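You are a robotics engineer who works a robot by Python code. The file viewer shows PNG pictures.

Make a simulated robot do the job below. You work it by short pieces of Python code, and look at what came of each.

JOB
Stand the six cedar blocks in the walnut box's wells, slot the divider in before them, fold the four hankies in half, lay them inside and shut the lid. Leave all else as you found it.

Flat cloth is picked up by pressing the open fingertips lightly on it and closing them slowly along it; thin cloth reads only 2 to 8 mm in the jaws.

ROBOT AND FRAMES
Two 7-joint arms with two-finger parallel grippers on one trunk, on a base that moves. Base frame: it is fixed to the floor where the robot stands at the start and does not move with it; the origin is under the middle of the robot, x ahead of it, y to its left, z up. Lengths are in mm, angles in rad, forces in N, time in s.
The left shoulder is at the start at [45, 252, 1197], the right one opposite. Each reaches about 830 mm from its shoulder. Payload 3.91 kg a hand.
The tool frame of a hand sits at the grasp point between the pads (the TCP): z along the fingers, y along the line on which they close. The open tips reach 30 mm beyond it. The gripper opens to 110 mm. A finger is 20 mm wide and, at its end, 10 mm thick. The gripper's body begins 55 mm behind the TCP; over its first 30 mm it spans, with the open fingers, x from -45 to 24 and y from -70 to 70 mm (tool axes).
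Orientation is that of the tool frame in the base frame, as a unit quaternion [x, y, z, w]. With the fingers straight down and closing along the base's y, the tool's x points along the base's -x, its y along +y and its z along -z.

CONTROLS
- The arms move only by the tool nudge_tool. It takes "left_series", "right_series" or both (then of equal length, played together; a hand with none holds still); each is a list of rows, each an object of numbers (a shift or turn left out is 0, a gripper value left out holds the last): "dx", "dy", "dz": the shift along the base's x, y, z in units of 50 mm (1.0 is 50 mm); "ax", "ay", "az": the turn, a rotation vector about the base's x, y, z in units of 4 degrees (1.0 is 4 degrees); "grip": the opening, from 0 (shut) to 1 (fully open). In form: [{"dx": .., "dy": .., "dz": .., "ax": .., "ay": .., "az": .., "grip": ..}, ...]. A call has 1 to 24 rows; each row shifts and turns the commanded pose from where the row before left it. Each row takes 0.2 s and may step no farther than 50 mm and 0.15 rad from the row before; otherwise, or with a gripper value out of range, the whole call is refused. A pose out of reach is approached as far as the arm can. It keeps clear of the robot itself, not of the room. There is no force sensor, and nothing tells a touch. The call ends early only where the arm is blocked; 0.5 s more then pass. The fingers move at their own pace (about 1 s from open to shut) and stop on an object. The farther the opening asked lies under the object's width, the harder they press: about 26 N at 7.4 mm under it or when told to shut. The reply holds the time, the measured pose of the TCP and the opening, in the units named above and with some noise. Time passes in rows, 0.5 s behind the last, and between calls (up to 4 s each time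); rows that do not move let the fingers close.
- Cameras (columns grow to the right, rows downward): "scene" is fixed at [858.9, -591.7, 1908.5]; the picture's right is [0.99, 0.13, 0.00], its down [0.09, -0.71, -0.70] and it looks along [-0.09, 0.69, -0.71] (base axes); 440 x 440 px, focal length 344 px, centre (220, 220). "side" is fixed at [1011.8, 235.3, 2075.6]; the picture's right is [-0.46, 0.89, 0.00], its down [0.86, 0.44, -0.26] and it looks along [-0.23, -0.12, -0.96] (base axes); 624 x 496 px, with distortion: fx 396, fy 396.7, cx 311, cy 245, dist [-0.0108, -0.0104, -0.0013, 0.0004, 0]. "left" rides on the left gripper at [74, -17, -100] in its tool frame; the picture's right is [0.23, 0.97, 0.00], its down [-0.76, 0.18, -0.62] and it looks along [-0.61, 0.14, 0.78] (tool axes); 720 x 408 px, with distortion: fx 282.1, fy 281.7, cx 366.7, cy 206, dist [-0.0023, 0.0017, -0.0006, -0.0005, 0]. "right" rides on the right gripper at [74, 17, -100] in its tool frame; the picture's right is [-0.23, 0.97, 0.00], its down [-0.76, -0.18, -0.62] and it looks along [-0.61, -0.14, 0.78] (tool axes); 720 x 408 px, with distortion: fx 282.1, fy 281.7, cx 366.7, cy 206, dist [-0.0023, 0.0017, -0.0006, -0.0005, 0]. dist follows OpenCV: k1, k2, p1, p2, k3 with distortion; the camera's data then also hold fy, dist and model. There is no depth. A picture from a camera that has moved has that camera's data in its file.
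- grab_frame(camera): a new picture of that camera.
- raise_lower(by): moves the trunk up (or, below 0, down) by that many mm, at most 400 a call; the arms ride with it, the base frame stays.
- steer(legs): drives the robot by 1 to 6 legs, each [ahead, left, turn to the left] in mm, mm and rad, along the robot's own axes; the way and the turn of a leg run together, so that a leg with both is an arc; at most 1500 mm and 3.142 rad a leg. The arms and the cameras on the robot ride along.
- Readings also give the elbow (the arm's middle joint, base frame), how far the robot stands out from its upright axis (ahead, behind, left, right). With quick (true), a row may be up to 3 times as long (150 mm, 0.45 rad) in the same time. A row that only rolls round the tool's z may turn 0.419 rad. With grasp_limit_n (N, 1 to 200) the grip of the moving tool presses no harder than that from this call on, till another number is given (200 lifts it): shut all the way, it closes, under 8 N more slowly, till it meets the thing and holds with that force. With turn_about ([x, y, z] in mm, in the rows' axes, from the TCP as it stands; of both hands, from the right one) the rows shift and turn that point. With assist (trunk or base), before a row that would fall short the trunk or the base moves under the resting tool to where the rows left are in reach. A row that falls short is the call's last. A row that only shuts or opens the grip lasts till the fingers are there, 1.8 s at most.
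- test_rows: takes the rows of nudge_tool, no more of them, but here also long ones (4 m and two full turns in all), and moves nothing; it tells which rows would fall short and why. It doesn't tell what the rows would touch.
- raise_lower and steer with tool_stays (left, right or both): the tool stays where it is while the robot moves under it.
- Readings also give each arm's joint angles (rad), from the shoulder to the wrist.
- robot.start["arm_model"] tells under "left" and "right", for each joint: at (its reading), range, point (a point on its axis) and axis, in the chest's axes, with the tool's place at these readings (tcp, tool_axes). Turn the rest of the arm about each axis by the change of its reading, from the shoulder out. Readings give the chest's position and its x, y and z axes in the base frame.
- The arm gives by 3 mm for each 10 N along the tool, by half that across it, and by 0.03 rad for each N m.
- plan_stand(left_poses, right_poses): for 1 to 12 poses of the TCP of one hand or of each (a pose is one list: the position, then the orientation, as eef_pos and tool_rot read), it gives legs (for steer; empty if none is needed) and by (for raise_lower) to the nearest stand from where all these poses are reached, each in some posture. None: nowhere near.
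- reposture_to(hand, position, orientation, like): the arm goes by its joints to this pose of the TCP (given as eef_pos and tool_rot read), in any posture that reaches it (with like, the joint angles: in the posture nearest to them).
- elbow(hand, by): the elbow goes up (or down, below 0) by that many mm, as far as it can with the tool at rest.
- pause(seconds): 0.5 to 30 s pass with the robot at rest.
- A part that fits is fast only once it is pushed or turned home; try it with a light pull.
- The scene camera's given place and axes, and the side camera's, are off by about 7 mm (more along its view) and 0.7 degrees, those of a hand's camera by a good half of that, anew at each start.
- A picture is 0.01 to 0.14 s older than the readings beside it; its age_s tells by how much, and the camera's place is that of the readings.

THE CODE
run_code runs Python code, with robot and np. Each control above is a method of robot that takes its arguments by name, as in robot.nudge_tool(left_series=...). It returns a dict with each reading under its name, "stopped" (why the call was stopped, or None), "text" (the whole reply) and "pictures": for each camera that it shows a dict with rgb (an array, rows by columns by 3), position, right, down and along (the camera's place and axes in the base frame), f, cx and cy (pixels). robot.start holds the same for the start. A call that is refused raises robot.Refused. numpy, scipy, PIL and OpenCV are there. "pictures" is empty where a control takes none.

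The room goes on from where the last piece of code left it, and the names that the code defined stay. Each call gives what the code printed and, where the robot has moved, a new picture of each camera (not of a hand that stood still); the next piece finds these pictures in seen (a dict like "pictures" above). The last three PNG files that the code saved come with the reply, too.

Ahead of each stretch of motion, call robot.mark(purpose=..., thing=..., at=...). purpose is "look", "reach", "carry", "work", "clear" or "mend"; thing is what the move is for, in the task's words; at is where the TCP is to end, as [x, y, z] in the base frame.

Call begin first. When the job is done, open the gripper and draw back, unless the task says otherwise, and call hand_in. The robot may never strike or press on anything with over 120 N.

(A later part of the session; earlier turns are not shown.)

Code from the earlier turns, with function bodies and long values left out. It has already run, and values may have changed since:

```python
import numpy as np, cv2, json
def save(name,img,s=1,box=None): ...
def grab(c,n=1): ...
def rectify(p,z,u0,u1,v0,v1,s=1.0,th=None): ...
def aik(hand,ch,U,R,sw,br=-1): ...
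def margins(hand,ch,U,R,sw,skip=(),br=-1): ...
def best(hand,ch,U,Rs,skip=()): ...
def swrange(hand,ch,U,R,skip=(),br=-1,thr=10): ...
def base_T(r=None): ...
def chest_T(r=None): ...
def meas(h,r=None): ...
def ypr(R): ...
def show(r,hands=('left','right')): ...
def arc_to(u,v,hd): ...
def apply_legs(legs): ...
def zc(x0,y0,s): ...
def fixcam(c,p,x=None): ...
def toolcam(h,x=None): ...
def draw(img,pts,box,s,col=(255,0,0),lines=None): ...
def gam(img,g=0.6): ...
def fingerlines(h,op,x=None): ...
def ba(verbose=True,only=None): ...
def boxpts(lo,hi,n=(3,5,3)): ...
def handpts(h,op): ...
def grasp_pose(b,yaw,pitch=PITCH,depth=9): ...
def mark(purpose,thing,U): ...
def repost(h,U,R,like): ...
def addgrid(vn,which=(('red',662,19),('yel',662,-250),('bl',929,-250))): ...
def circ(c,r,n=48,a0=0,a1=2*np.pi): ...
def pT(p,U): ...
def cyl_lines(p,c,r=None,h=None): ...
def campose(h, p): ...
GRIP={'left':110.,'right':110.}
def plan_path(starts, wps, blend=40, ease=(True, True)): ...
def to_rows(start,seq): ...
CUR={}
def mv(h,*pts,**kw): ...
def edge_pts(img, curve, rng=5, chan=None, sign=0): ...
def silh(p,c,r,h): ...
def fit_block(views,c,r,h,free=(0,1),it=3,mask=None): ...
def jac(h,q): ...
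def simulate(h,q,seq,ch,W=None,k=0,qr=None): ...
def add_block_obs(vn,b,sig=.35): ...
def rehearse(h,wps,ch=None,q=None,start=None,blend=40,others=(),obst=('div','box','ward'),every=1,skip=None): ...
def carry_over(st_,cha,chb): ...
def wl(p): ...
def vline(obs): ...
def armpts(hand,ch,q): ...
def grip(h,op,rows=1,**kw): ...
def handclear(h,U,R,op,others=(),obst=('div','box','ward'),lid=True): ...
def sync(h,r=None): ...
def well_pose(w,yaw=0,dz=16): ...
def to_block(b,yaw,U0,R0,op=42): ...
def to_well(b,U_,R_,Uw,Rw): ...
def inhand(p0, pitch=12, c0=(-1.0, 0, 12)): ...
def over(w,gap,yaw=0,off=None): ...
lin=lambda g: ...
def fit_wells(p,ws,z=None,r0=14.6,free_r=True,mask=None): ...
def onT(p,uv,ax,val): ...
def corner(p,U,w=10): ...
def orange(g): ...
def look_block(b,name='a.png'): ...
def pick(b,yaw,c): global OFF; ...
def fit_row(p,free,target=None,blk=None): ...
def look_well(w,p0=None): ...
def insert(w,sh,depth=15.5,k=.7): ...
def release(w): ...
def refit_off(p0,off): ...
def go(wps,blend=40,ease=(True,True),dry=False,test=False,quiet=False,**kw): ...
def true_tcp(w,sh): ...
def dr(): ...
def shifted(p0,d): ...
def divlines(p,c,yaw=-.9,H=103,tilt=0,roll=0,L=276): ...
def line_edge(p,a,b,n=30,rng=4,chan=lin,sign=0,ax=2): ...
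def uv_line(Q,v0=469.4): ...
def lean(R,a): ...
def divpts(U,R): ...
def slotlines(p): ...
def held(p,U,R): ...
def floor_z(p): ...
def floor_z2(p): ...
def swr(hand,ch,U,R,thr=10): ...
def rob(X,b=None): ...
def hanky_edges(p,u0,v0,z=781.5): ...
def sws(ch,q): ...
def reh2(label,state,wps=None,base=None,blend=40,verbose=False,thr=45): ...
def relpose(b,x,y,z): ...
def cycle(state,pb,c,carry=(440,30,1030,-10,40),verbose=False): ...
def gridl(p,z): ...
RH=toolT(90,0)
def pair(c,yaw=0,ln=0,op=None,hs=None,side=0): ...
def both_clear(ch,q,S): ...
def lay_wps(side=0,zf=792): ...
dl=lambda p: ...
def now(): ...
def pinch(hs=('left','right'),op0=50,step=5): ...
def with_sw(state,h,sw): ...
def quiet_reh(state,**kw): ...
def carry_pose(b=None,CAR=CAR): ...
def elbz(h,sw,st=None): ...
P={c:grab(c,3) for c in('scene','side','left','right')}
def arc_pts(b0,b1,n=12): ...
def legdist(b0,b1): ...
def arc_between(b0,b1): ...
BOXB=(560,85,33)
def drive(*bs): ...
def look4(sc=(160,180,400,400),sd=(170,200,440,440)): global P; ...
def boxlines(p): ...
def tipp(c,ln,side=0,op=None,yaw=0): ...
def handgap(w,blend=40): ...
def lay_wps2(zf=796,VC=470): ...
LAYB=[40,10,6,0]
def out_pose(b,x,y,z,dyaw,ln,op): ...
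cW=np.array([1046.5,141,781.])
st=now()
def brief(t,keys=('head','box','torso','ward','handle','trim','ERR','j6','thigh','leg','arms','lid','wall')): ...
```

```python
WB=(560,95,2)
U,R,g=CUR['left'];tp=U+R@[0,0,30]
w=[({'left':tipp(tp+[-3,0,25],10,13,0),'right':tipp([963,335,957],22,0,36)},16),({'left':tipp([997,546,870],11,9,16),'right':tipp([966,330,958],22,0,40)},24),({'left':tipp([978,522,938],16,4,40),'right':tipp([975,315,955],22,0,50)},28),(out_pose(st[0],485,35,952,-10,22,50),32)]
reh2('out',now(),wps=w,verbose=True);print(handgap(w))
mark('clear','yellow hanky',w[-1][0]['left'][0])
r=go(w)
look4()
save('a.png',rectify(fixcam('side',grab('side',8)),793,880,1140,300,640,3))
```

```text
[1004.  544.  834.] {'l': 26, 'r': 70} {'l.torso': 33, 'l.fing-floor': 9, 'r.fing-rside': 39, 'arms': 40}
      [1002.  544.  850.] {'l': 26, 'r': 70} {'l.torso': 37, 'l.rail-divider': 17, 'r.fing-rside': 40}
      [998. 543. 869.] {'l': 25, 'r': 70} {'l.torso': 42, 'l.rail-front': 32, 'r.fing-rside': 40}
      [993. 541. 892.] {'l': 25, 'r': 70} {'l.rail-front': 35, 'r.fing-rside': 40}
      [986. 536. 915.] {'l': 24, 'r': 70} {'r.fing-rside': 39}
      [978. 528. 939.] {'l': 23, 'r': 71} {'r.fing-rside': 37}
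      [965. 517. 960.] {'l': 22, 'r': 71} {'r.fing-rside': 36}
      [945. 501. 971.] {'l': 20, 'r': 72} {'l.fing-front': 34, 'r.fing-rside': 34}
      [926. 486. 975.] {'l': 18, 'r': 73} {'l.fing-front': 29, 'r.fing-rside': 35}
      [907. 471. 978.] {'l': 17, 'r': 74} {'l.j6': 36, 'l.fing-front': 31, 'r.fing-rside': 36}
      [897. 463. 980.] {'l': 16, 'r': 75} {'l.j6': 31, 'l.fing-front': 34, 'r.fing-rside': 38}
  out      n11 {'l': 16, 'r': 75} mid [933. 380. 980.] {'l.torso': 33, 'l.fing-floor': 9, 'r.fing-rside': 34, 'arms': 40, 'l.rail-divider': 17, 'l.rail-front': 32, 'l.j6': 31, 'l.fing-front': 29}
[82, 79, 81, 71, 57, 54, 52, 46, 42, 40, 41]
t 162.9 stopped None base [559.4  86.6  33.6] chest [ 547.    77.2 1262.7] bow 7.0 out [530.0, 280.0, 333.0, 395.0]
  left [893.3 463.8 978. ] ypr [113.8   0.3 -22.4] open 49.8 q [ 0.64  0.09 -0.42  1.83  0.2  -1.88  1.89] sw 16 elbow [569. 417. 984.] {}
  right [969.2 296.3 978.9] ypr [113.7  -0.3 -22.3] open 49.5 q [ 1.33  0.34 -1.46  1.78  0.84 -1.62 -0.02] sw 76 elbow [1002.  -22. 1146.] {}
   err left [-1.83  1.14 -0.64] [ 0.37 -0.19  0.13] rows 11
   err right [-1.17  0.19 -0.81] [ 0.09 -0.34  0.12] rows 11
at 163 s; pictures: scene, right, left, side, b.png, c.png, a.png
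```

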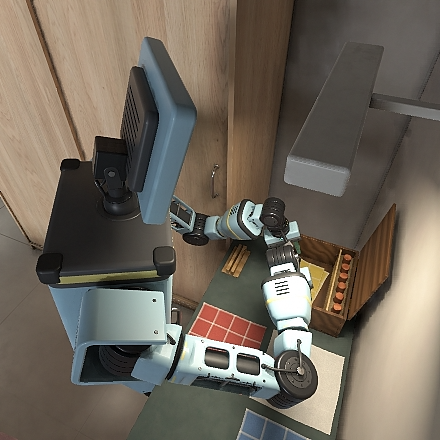

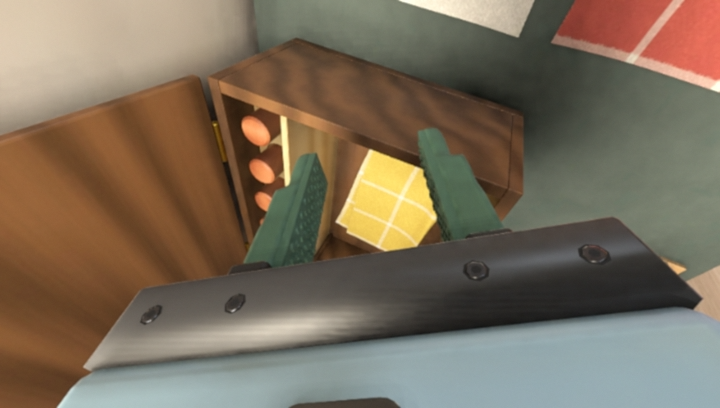

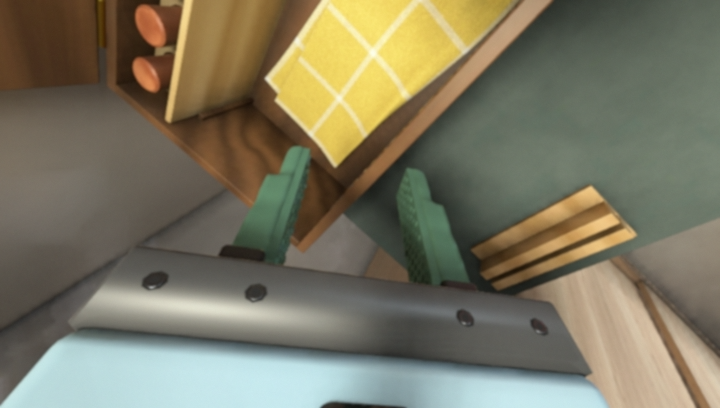

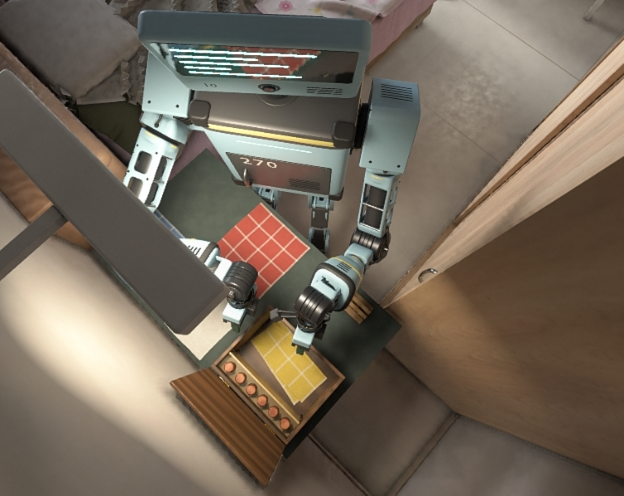

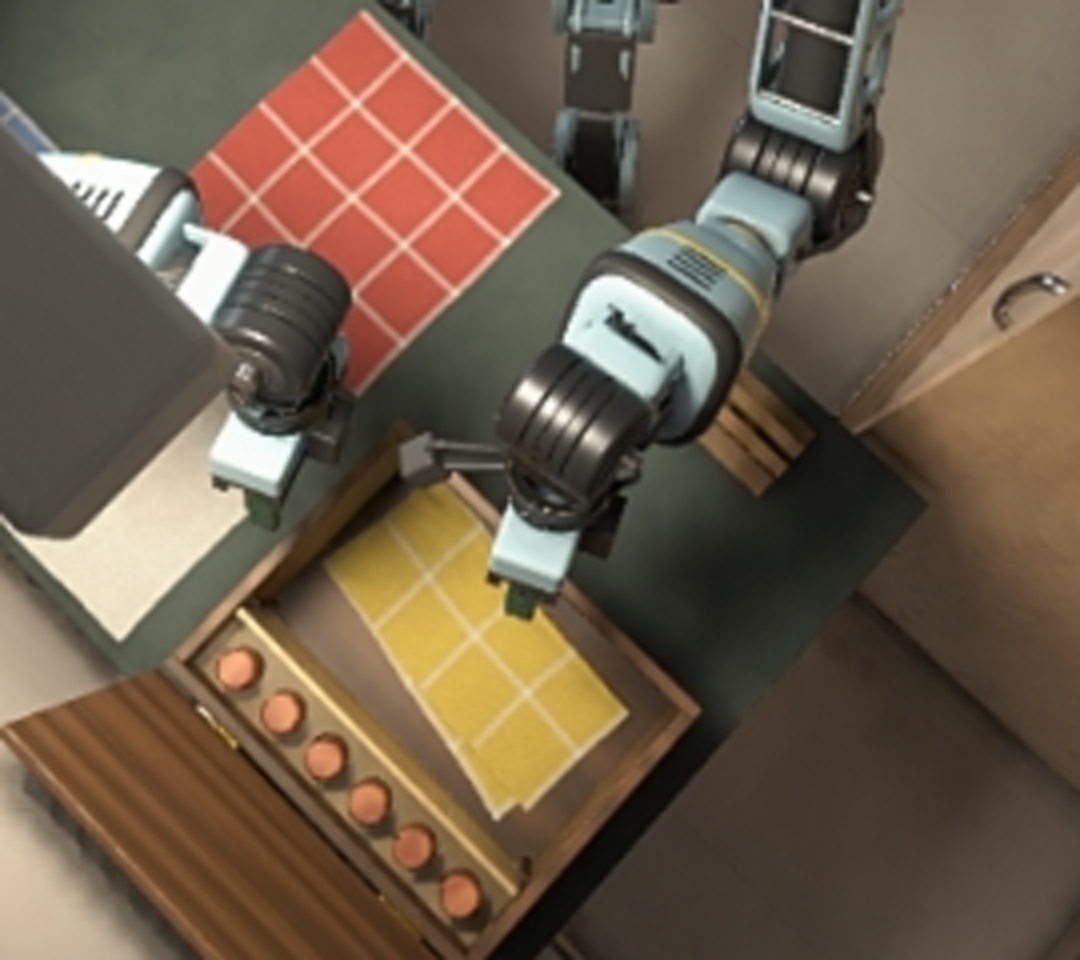

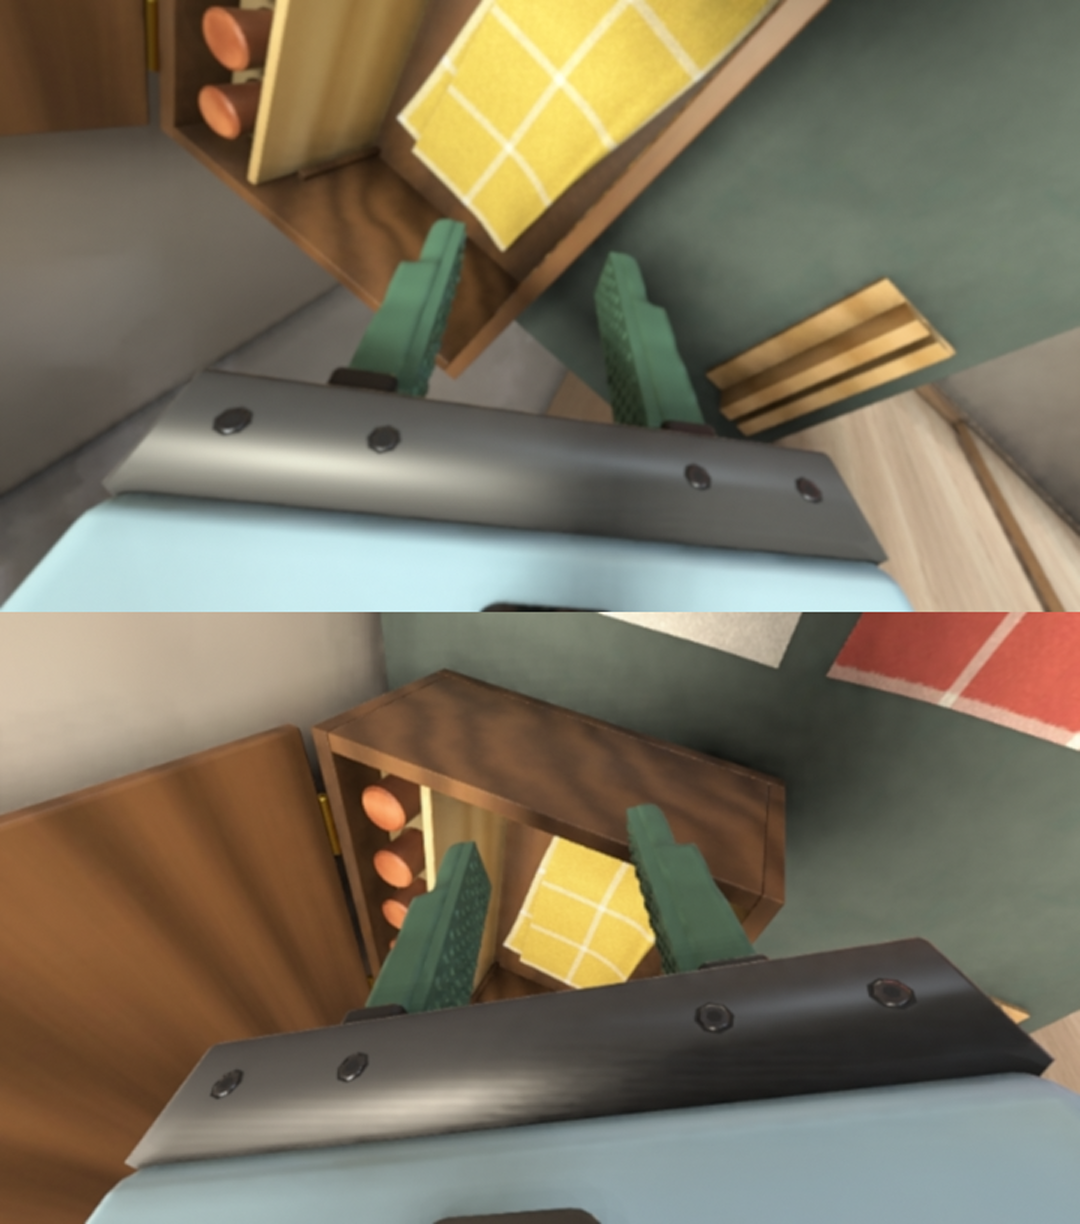

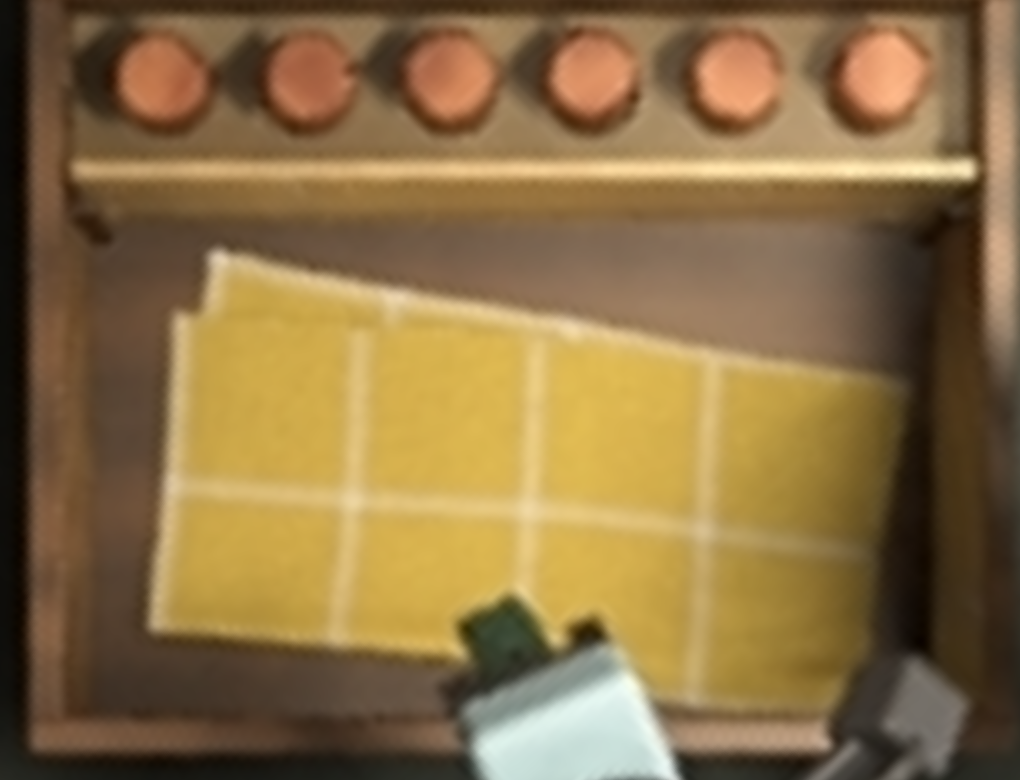

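```python
mark('reach','white hanky',cW+[0,0,28])
r=robot.elbow(hand='right',by=85)
for h in('left','right'):sync(h)
show(r)
s2,t=quiet_reh(now(),base=WB);print(t)
import ast
d=ast.literal_eval(t[t.rfind('{'):])
if d.get('r.head',99)>25:
    r=drive(WB)
    look4((160,200,400,440),(100,160,400,440))
```

```text
t 164.2 stopped None base [559.4  86.6  33.6] chest [ 546.7   76.9 1262.9] bow 6.9 out [530.0, 280.0, 333.0, 393.0]
  left [893.4 463.8 978. ] ypr [113.8   0.3 -22.4] open 49.8 q [ 0.64  0.09 -0.42  1.83  0.2  -1.88  1.88] sw 16 elbow [569. 417. 984.] {}
  right [969.  296.2 978.8] ypr [113.7  -0.3 -22.3] open 49.5 q [ 1.65  0.32 -1.84  1.78  1.07 -1.36  0.17] sw 99 elbow [1014.   -8. 1240.] {}
n0 {'l': 16, 'r': 98} mid [1027.  152.  978.] {'l.j6': 32, 'l.fing-front': 30, 'l.ERR': -1, 'r.ERR': -2, 'thigh': 38, 'l.fing-rside': 30}
t 166.3 stopped None base [561.2  94.4   1.4] chest [ 544.5   94.6 1262.6] bow 6.9 out [531.0, 280.0, 333.0, 393.0]
  left [1041.7  238.9  977. ] ypr [ 81.9   0.2 -22.4] open 49.8 q [ 0.64  0.09 -0.42  1.83  0.2  -1.88  1.88] sw 16 elbow [743. 371. 985.] {}
  right [1019.4   56.4  978.9] ypr [ 81.7  -0.2 -22.2] open 49.5 q [ 1.65  0.32 -1.83  1.78  1.07 -1.36  0.17] sw 99 elbow [ 897. -227. 1234.] {}
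at 166 s; pictures: scene, right, left, side, a.png, b.png, c.png
```

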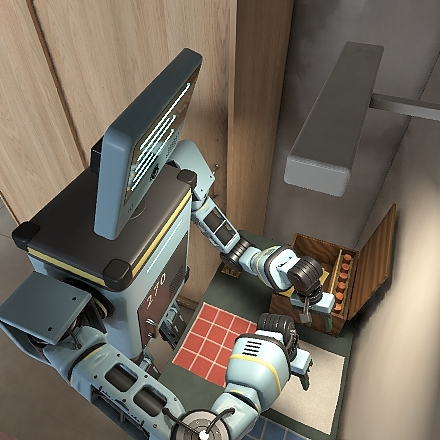

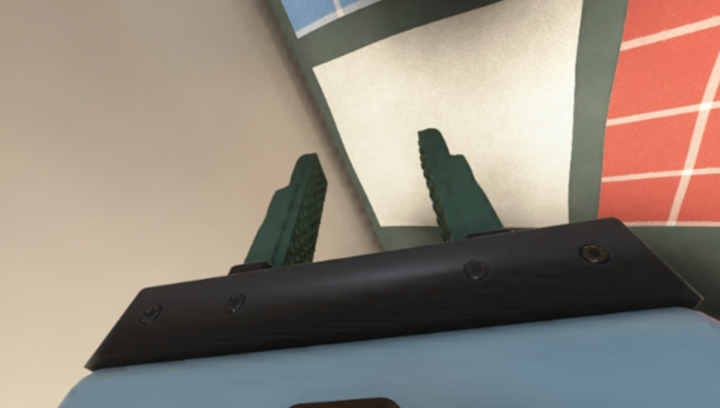

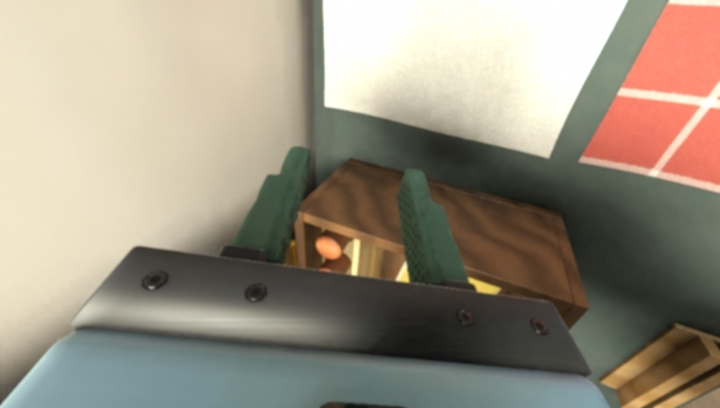

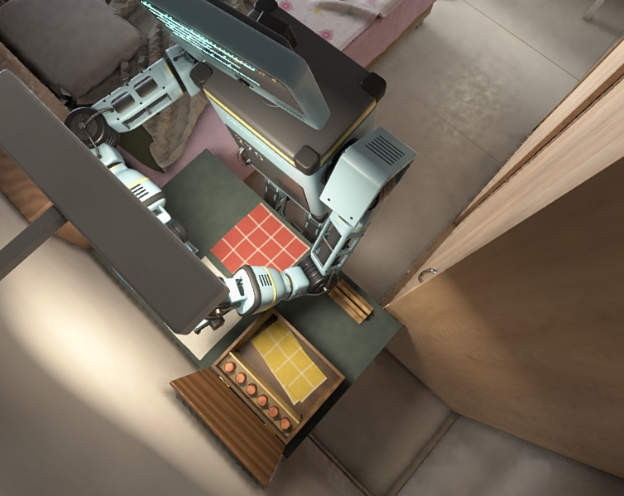

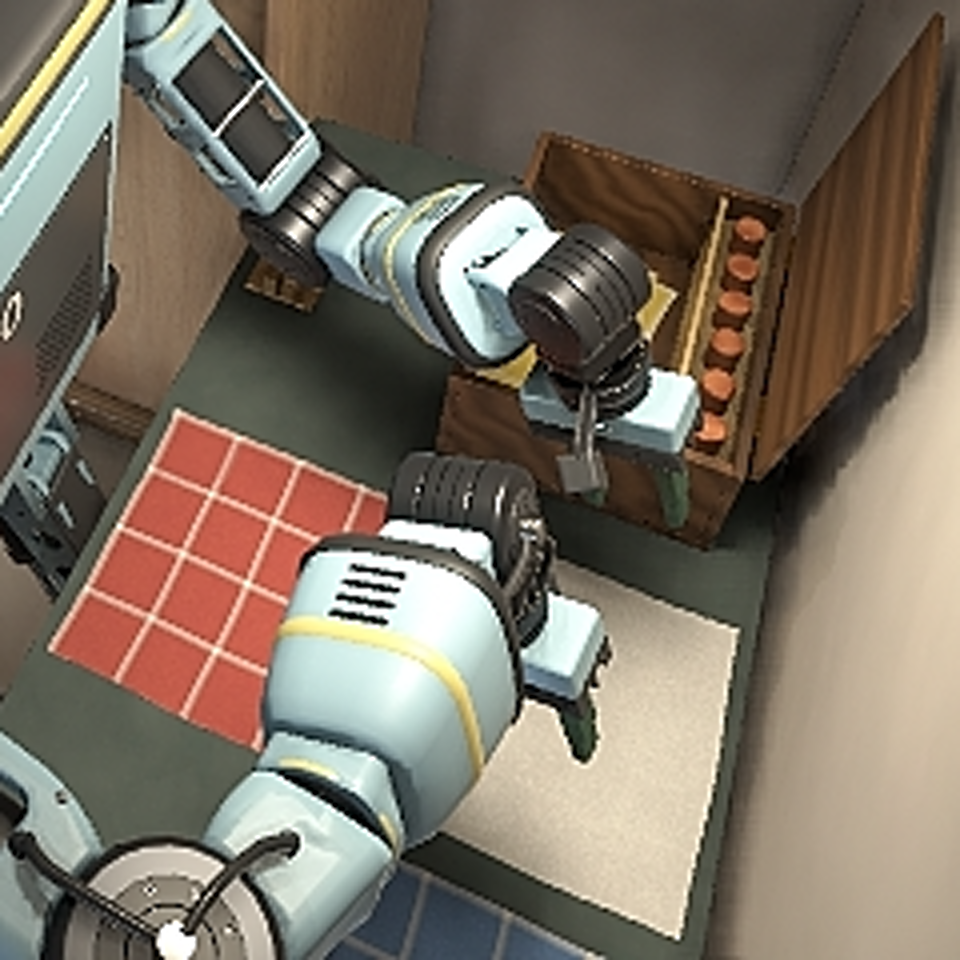

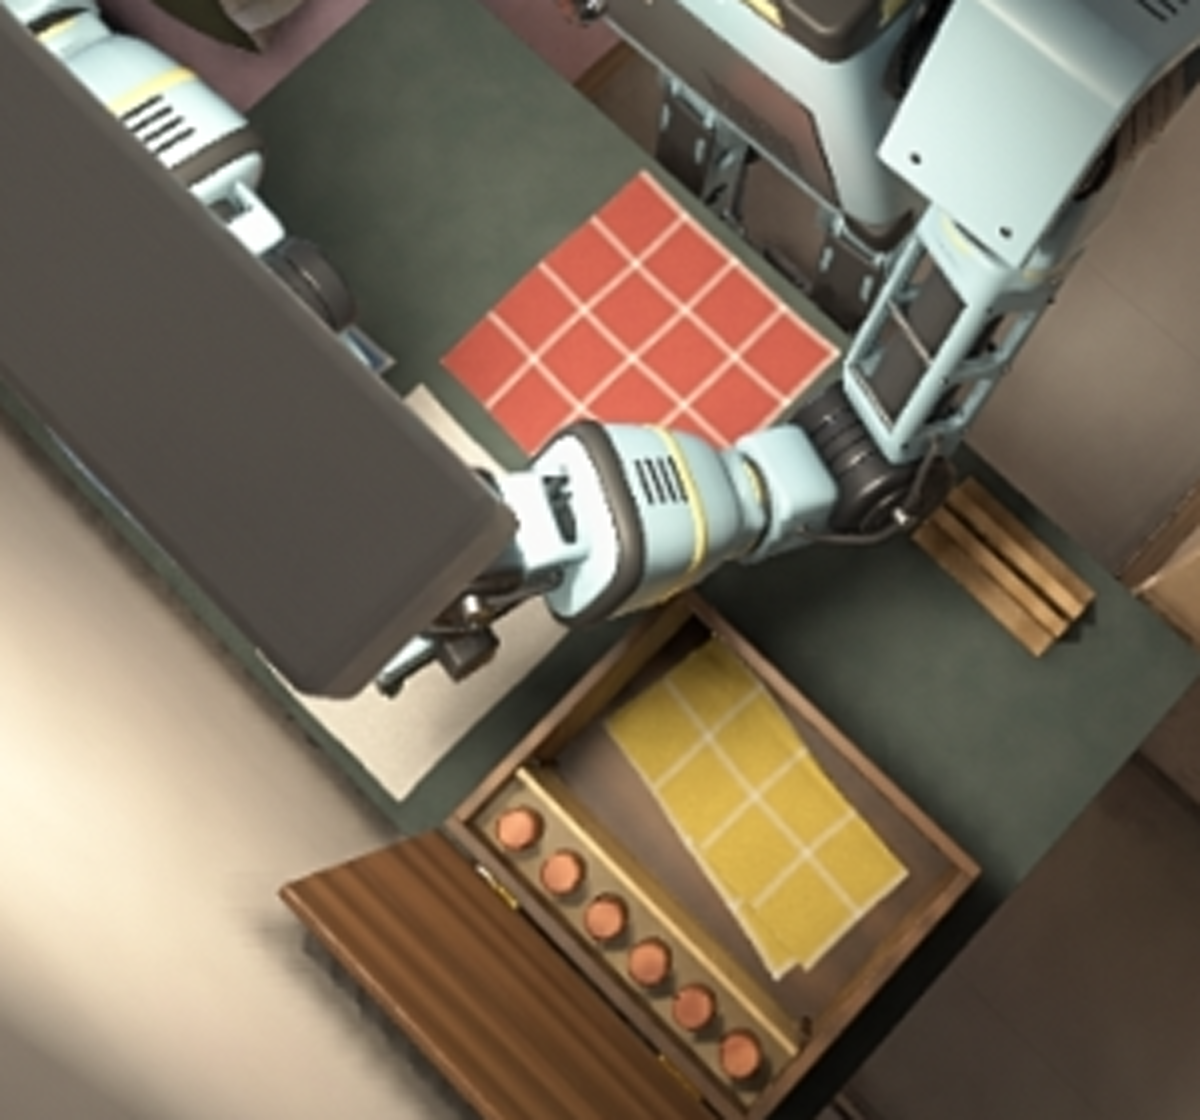

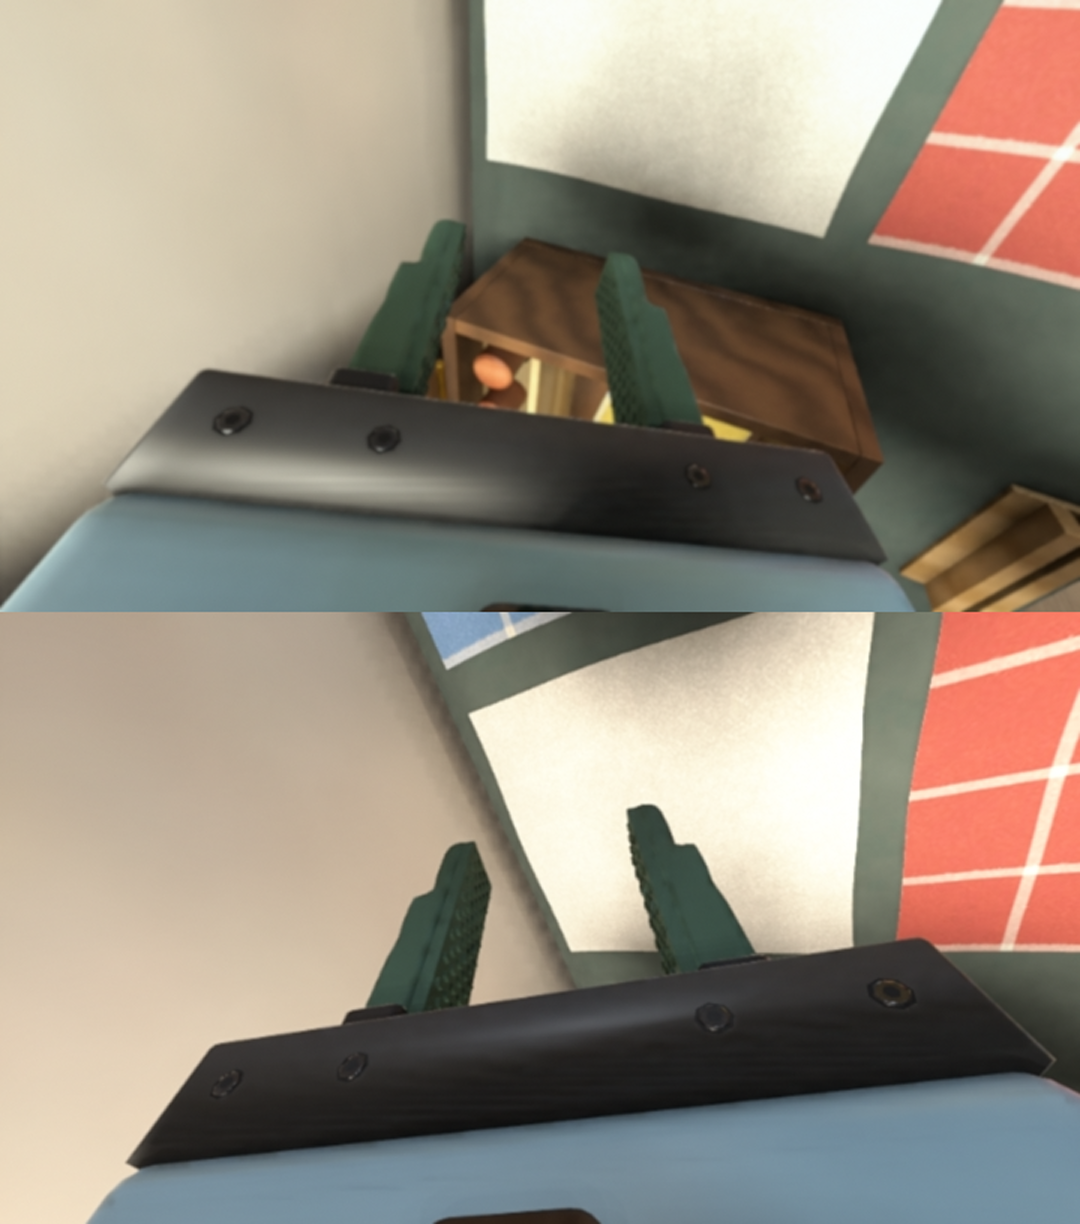

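```python
pl=fixcam('left',P['left']);pr=fixcam('right',P['right'])
for z in(779,781.5,784):
    print(z,'L',[onT(pl,uv,2,z).round(1)[:2] for uv in((324.5,106.5),(549,157))],'R',[onT(pr,uv,2,z).round(1)[:2] for uv in((312.5,68),(381,226),(568,223),(582,0),(505,0))])
a=rectify(pl,781.5,900,1200,0,300,2.5);b=rectify(pr,781.5,900,1200,0,300,2.5)
for im in(a,b):
    for u in(926.5,1046.5,1166.5):cv2.line(im,(0,int((1200-u)*2.5)),(749,int((1200-u)*2.5)),(255,0,0),1)
    for v in(21,141,261):cv2.line(im,(int((300-v)*2.5),0),(int((300-v)*2.5),749),(255,0,0),1)
save('a.png',np.hstack([a,b]))
```

```text
779 L [array([1168.4,  264.5]), array([925.6, 265.9])] R [array([1163.2,   26.3]), array([1165.1,  267.7]), array([924. , 262.2]), array([922.7,  45. ]), array([970.9,  28.2])]
781.5 L [array([1167. ,  263.7]), array([926.3, 265.1])] R [array([1161.4,   26. ]), array([1163.3,  265.3]), array([924.3, 259.9]), array([923. ,  44.6]), array([970.8,  27.9])]
784 L [array([1165.7,  262.8]), array([927. , 264.2])] R [array([1159.6,   25.7]), array([1161.4,  262.9]), array([924.6, 257.6]), array([923.3,  44.2]), array([970.7,  27.6])]
at 166 s; pictures: a.png
```

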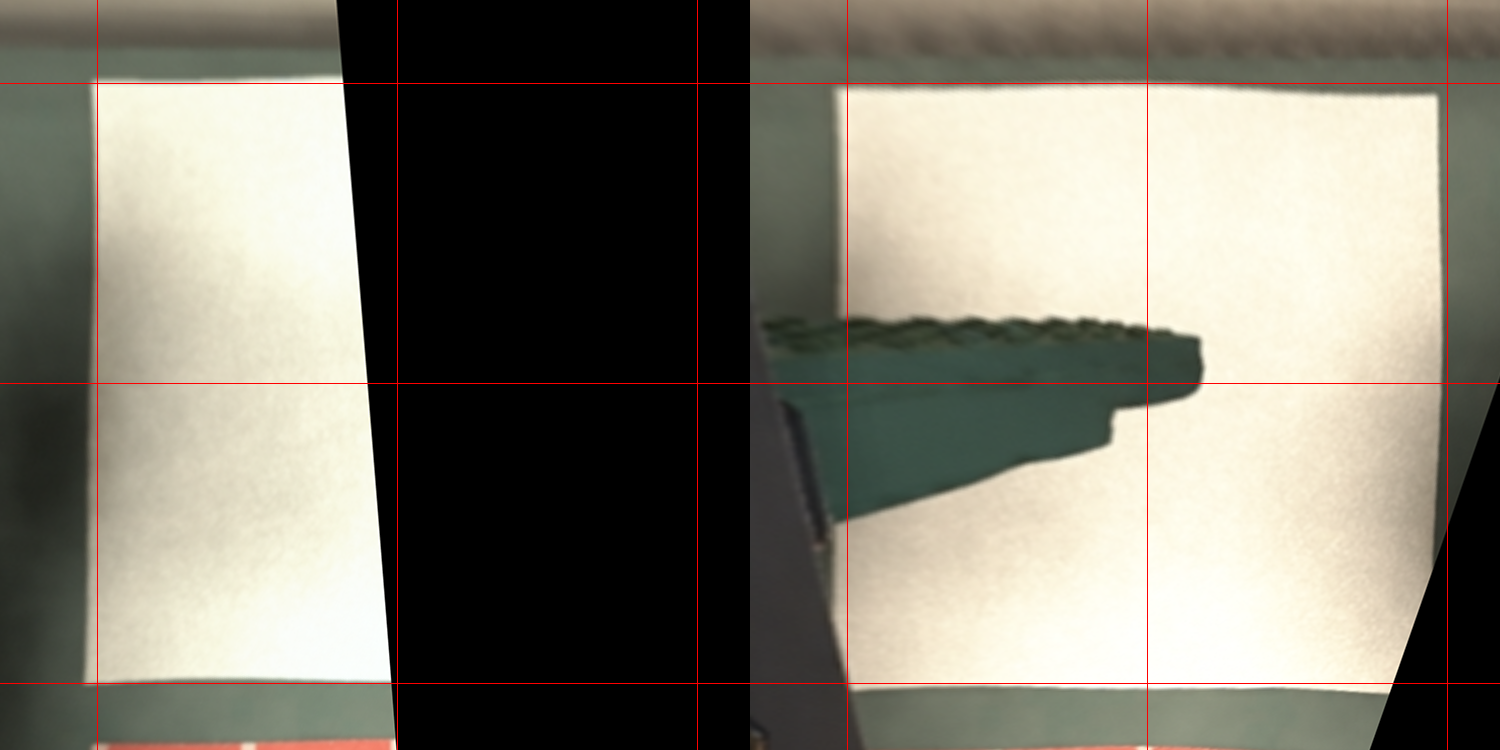

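```python
tg={'left':(np.array([1046.7,236,806.5]),RH,54),'right':(np.array([1042.4,52,806.0]),RH,54)}
def up(tg,dz,ln=0):return {h:tipp(tg[h][0]+[0,0,dz-30],ln,0,tg[h][2]) for h in tg}
w=[(up(tg,60,4),30),(up(tg,14),18),(tg,6)]
reh2('reach',now(),wps=w,blend=[30,5,0],verbose=True)
go(w,blend=[30,5,0],test=True)
```

```text
[1045.  239.  964.] {'l': 16, 'r': 98} {'l.j6': 33}
      [1045.  238.  937.] {'l': 15, 'r': 98} {'l.j6': 34}
      [1045.  237.  909.] {'l': 14, 'r': 97} {'l.torso': 43, 'l.j6': 37, 'r.head': 40}
      [1045.  237.  882.] {'l': 13, 'r': 97} {'l.box': 40, 'l.torso': 40, 'l.j6': 42, 'l.motor-rside': 44, 'r.head': 34}
      [1045.  236.  860.] {'l': 13, 'r': 96} {'l.box': 32, 'l.torso': 38, 'l.motor-rside': 36, 'r.head': 34}
      [1046.  236.  841.] {'l': 13, 'r': 96} {'l.box': 25, 'l.torso': 36, 'l.motor-rside': 36, 'r.head': 36}
      [1047.  236.  824.] {'l': 13, 'r': 95} {'l.box': 18, 'l.torso': 35, 'l.motor-rside': 36, 'r.head': 41}
      [1047.  236.  815.] {'l': 13, 'r': 95} {'l.box': 15, 'l.torso': 35, 'l.motor-rside': 36, 'r.head': 44}
      [1047.  236.  809.] {'l': 13, 'r': 95} {'l.box': 12, 'l.torso': 34, 'l.motor-rside': 36}
      [1047.  236.  806.] {'l': 13, 'r': 95} {'l.box': 11, 'l.torso': 34, 'l.motor-rside': 36}
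  reach    n10 {'l': 13, 'r': 95} mid [1045.  144.  806.] {'l.box': 11, 'l.torso': 34, 'l.j6': 33, 'r.head': 34, 'l.motor-rside': 36}
10 rows: every row is in reach
at 166 s; pictures: scene, side
```

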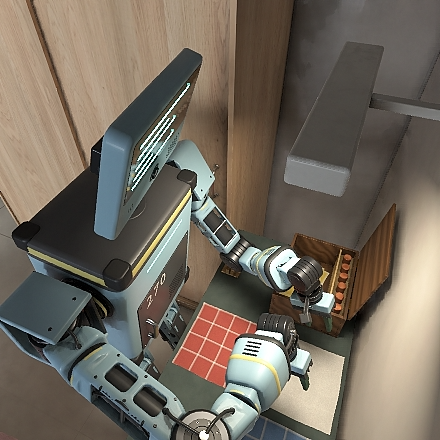

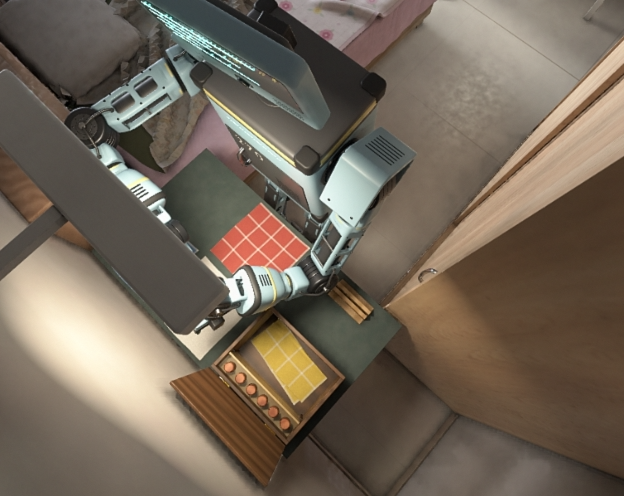

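```python
r=go(w,blend=[30,5,0])
look4((160,200,400,440),(100,160,400,440))
pl=fixcam('left',P['left']);pr=fixcam('right',P['right'])
```

```text
t 168.4 stopped None base [561.1  94.4   1.4] chest [ 542.2   94.9 1262.2] bow 6.6 out [544.0, 280.0, 313.0, 352.0]
  left [1045.   236.6  811.7] ypr [90.1 -0.3 -0.2] open 53.9 q [ 0.67 -0.01 -0.41  1.18  0.21 -1.69  1.92] sw 13 elbow [753. 339. 991.] {'box': 12, 'torso': 35}
  right [1041.8   52.3  812.2] ypr [89.7 -0.2 -0.3] open 53.4 q [ 1.32  0.16 -1.82  1.09  1.37 -1.14 -0.52] sw 95 elbow [ 881. -170. 1136.] {'head': 48}
   err left [-1.84 -1.01  5.67] [-0.26  0.02 -0.04] rows 10
   err right [-0.62  1.32  6.51] [ 0.05 -0.14 -0.1 ] rows 10
at 168 s; pictures: scene, right, left, side, a.png, b.png, c.png
```

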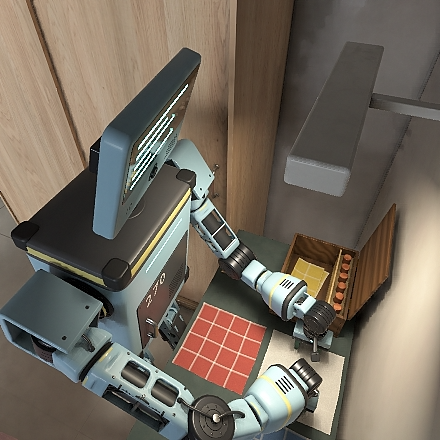

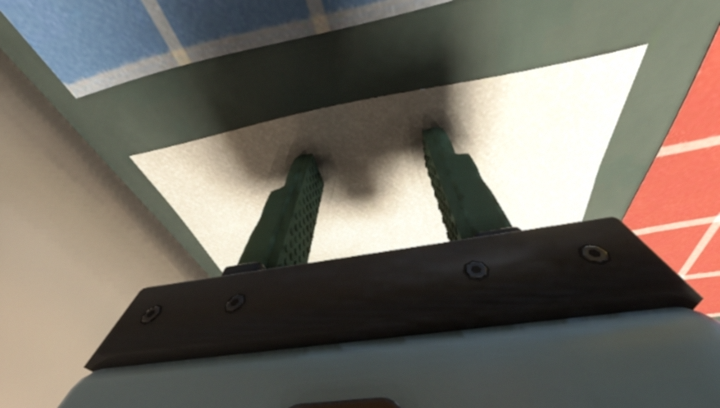

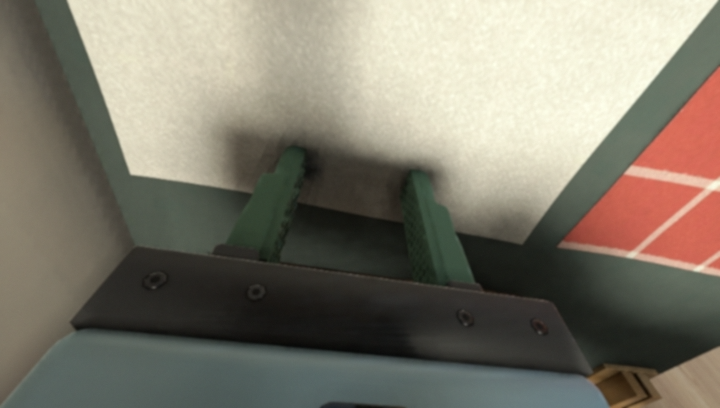

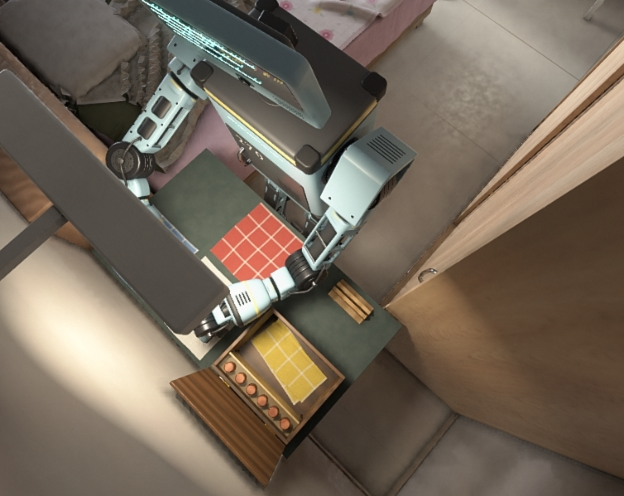

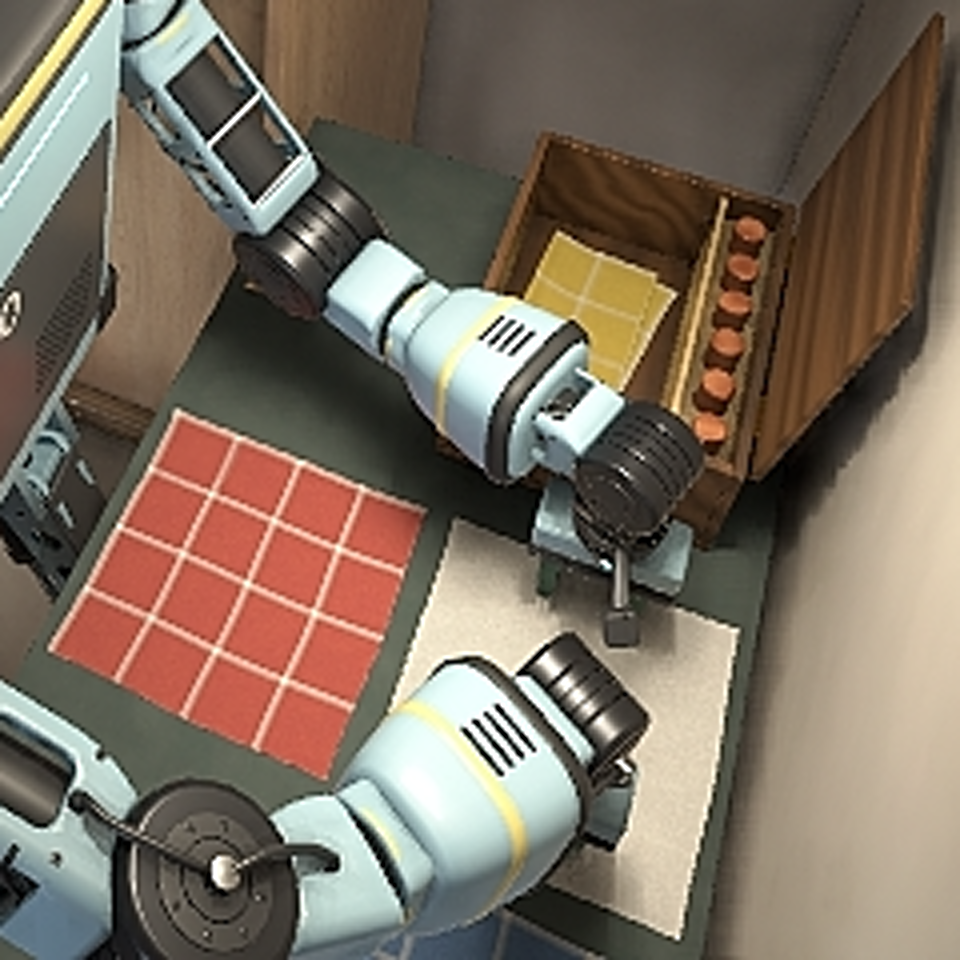

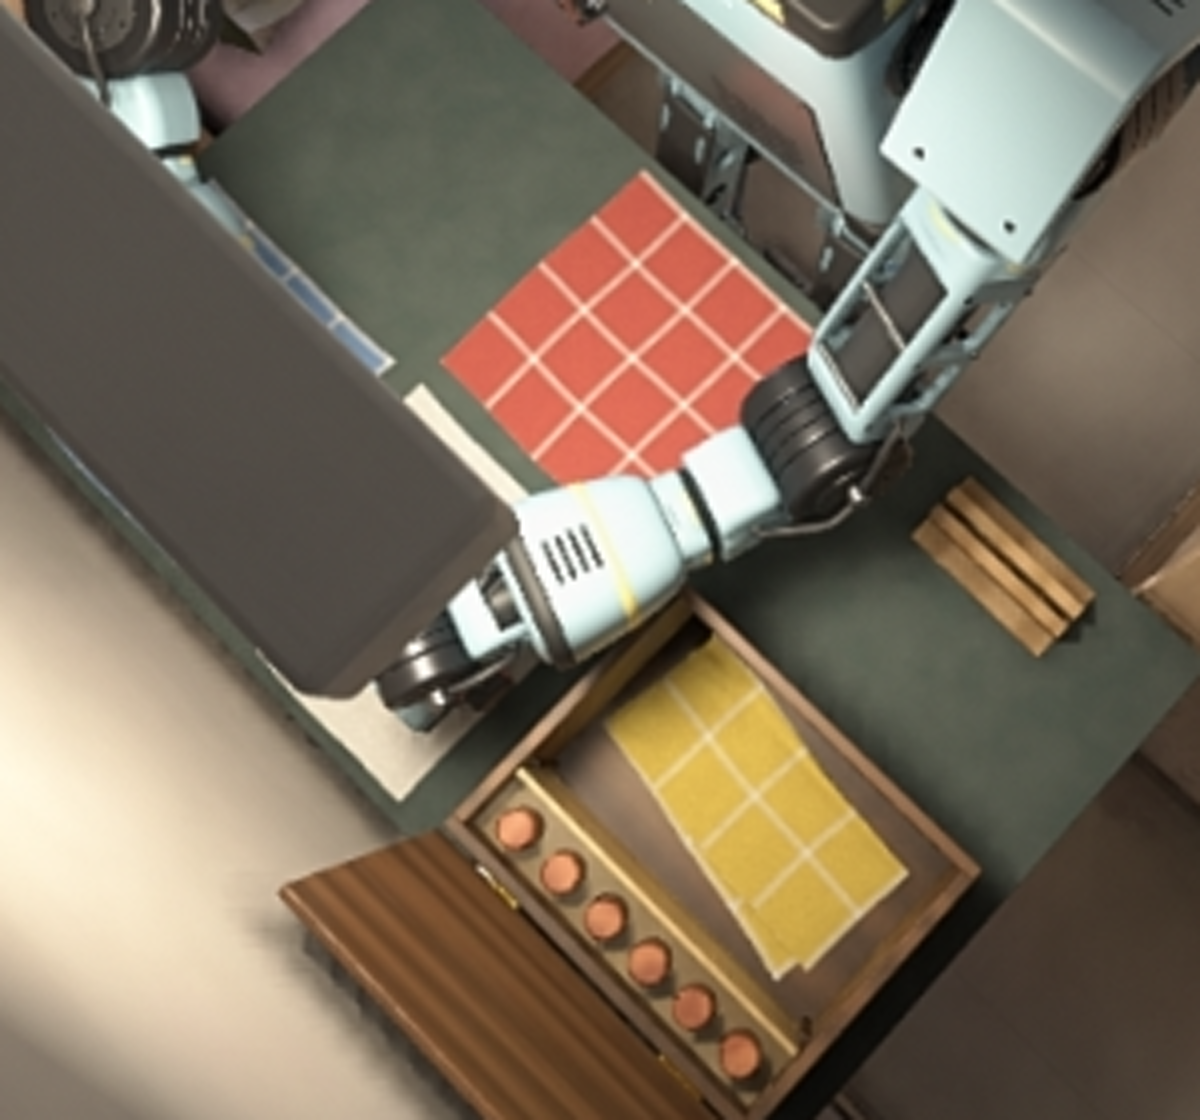

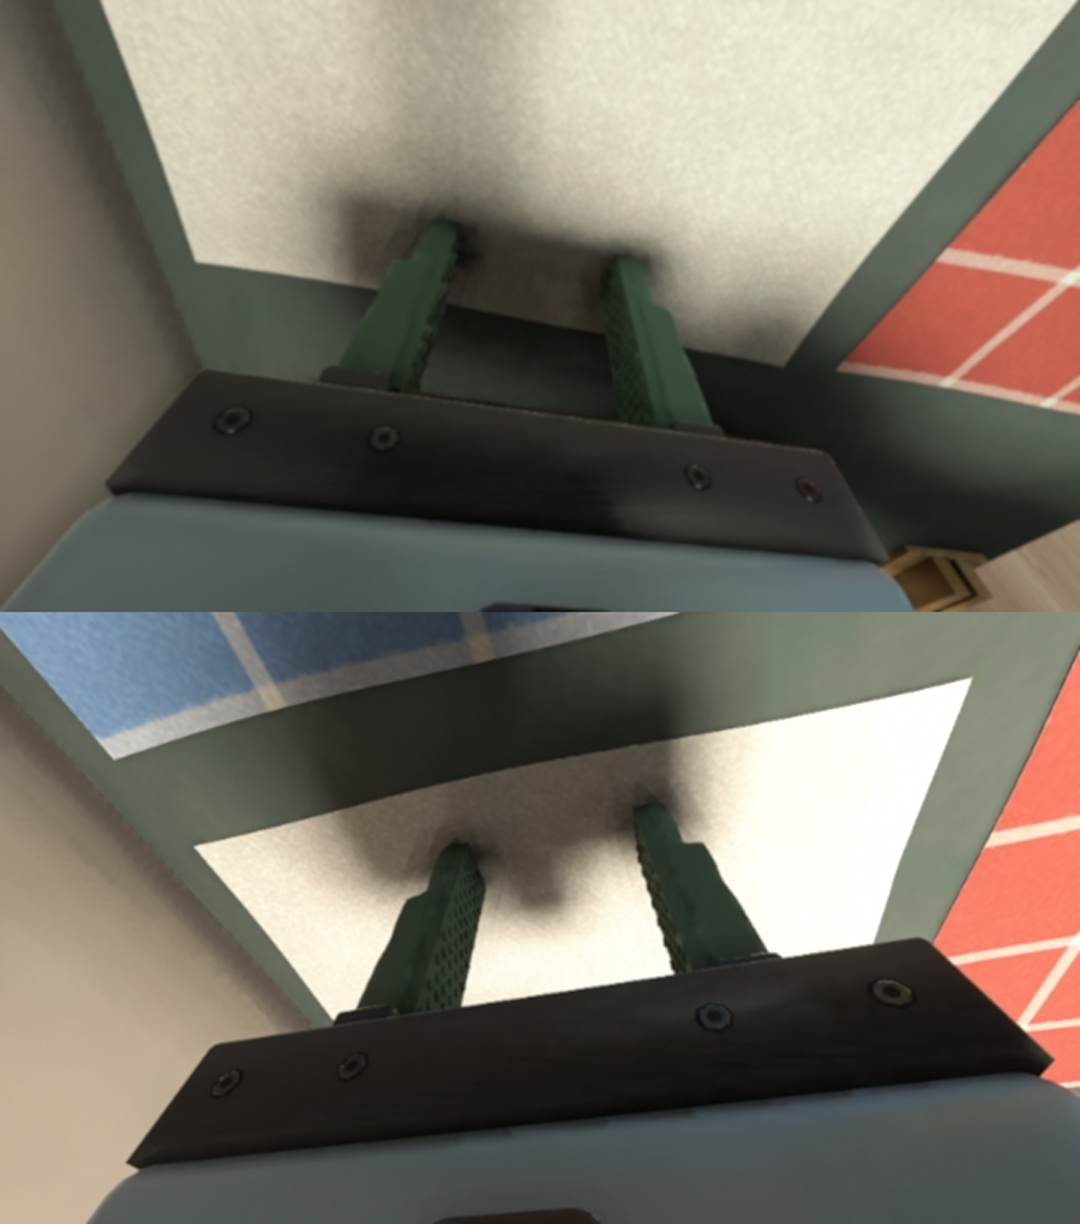

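```python
def halves(pts):
    for h,uvs in pts.items():
        p=fixcam(h,P[h]);Q=[onT(p,uv,2,CUR[h][0][2]-30) for uv in uvs]
        print(h,[q.round(1)[:2] for q in Q],'hand',CUR[h][0].round(1),'far %.1f near %.1f'%(Q[0][0]-CUR[h][0][0],CUR[h][0][0]-Q[1][0]))
halves({'left':[(130,174.5),(522.5,243.5)],'right':[(129.5,156),(648,44)]})
def pinch(hs=('left','right'),op0=54,step=4):
    ops=list(np.arange(op0-step,1,-step))+[0]
    rows=[{'dz':-.001,'grip':float(o/110)} for o in ops]+[{'dz':.001,'grip':0.}]*2
    r=robot.nudge_tool(**{h+'_series':rows for h in hs})
    for h in hs:GRIP[h]=0;sync(h)
    show(r,hs);return r
mark('work','white hanky',cW+[0,0,28])
r=pinch()
look4((160,200,400,440),(100,160,400,440))
```

```text
left [array([1165.2,  261.9]), array([924.5, 264.6])] hand [1044.9  235.   812.2] far 120.3 near 120.4
right [array([1161.8,   24.7]), array([922. ,  27.8])] hand [1041.8   53.3  812.5] far 120.0 near 119.8
t 183.8 stopped None base [561.1  94.4   1.4] chest [ 541.9   94.8 1261.8] bow 6.7 out [542.0, 280.0, 313.0, 352.0]
  left [1043.8  234.5  810.6] ypr [89.7  0.  -0.2] open 5.4 q [ 0.67 -0.01 -0.41  1.19  0.2  -1.7   1.92] sw 13 elbow [751. 340. 991.] {'box': 12, 'torso': 34}
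  right [1041.7   52.1  812.2] ypr [90.3 -0.1 -0.1] open 2.5 q [ 1.32  0.16 -1.82  1.09  1.37 -1.14 -0.53] sw 94 elbow [ 880. -174. 1131.] {'head': 46}
at 184 s; pictures: scene, right, left, side, a.png, b.png, c.png
```

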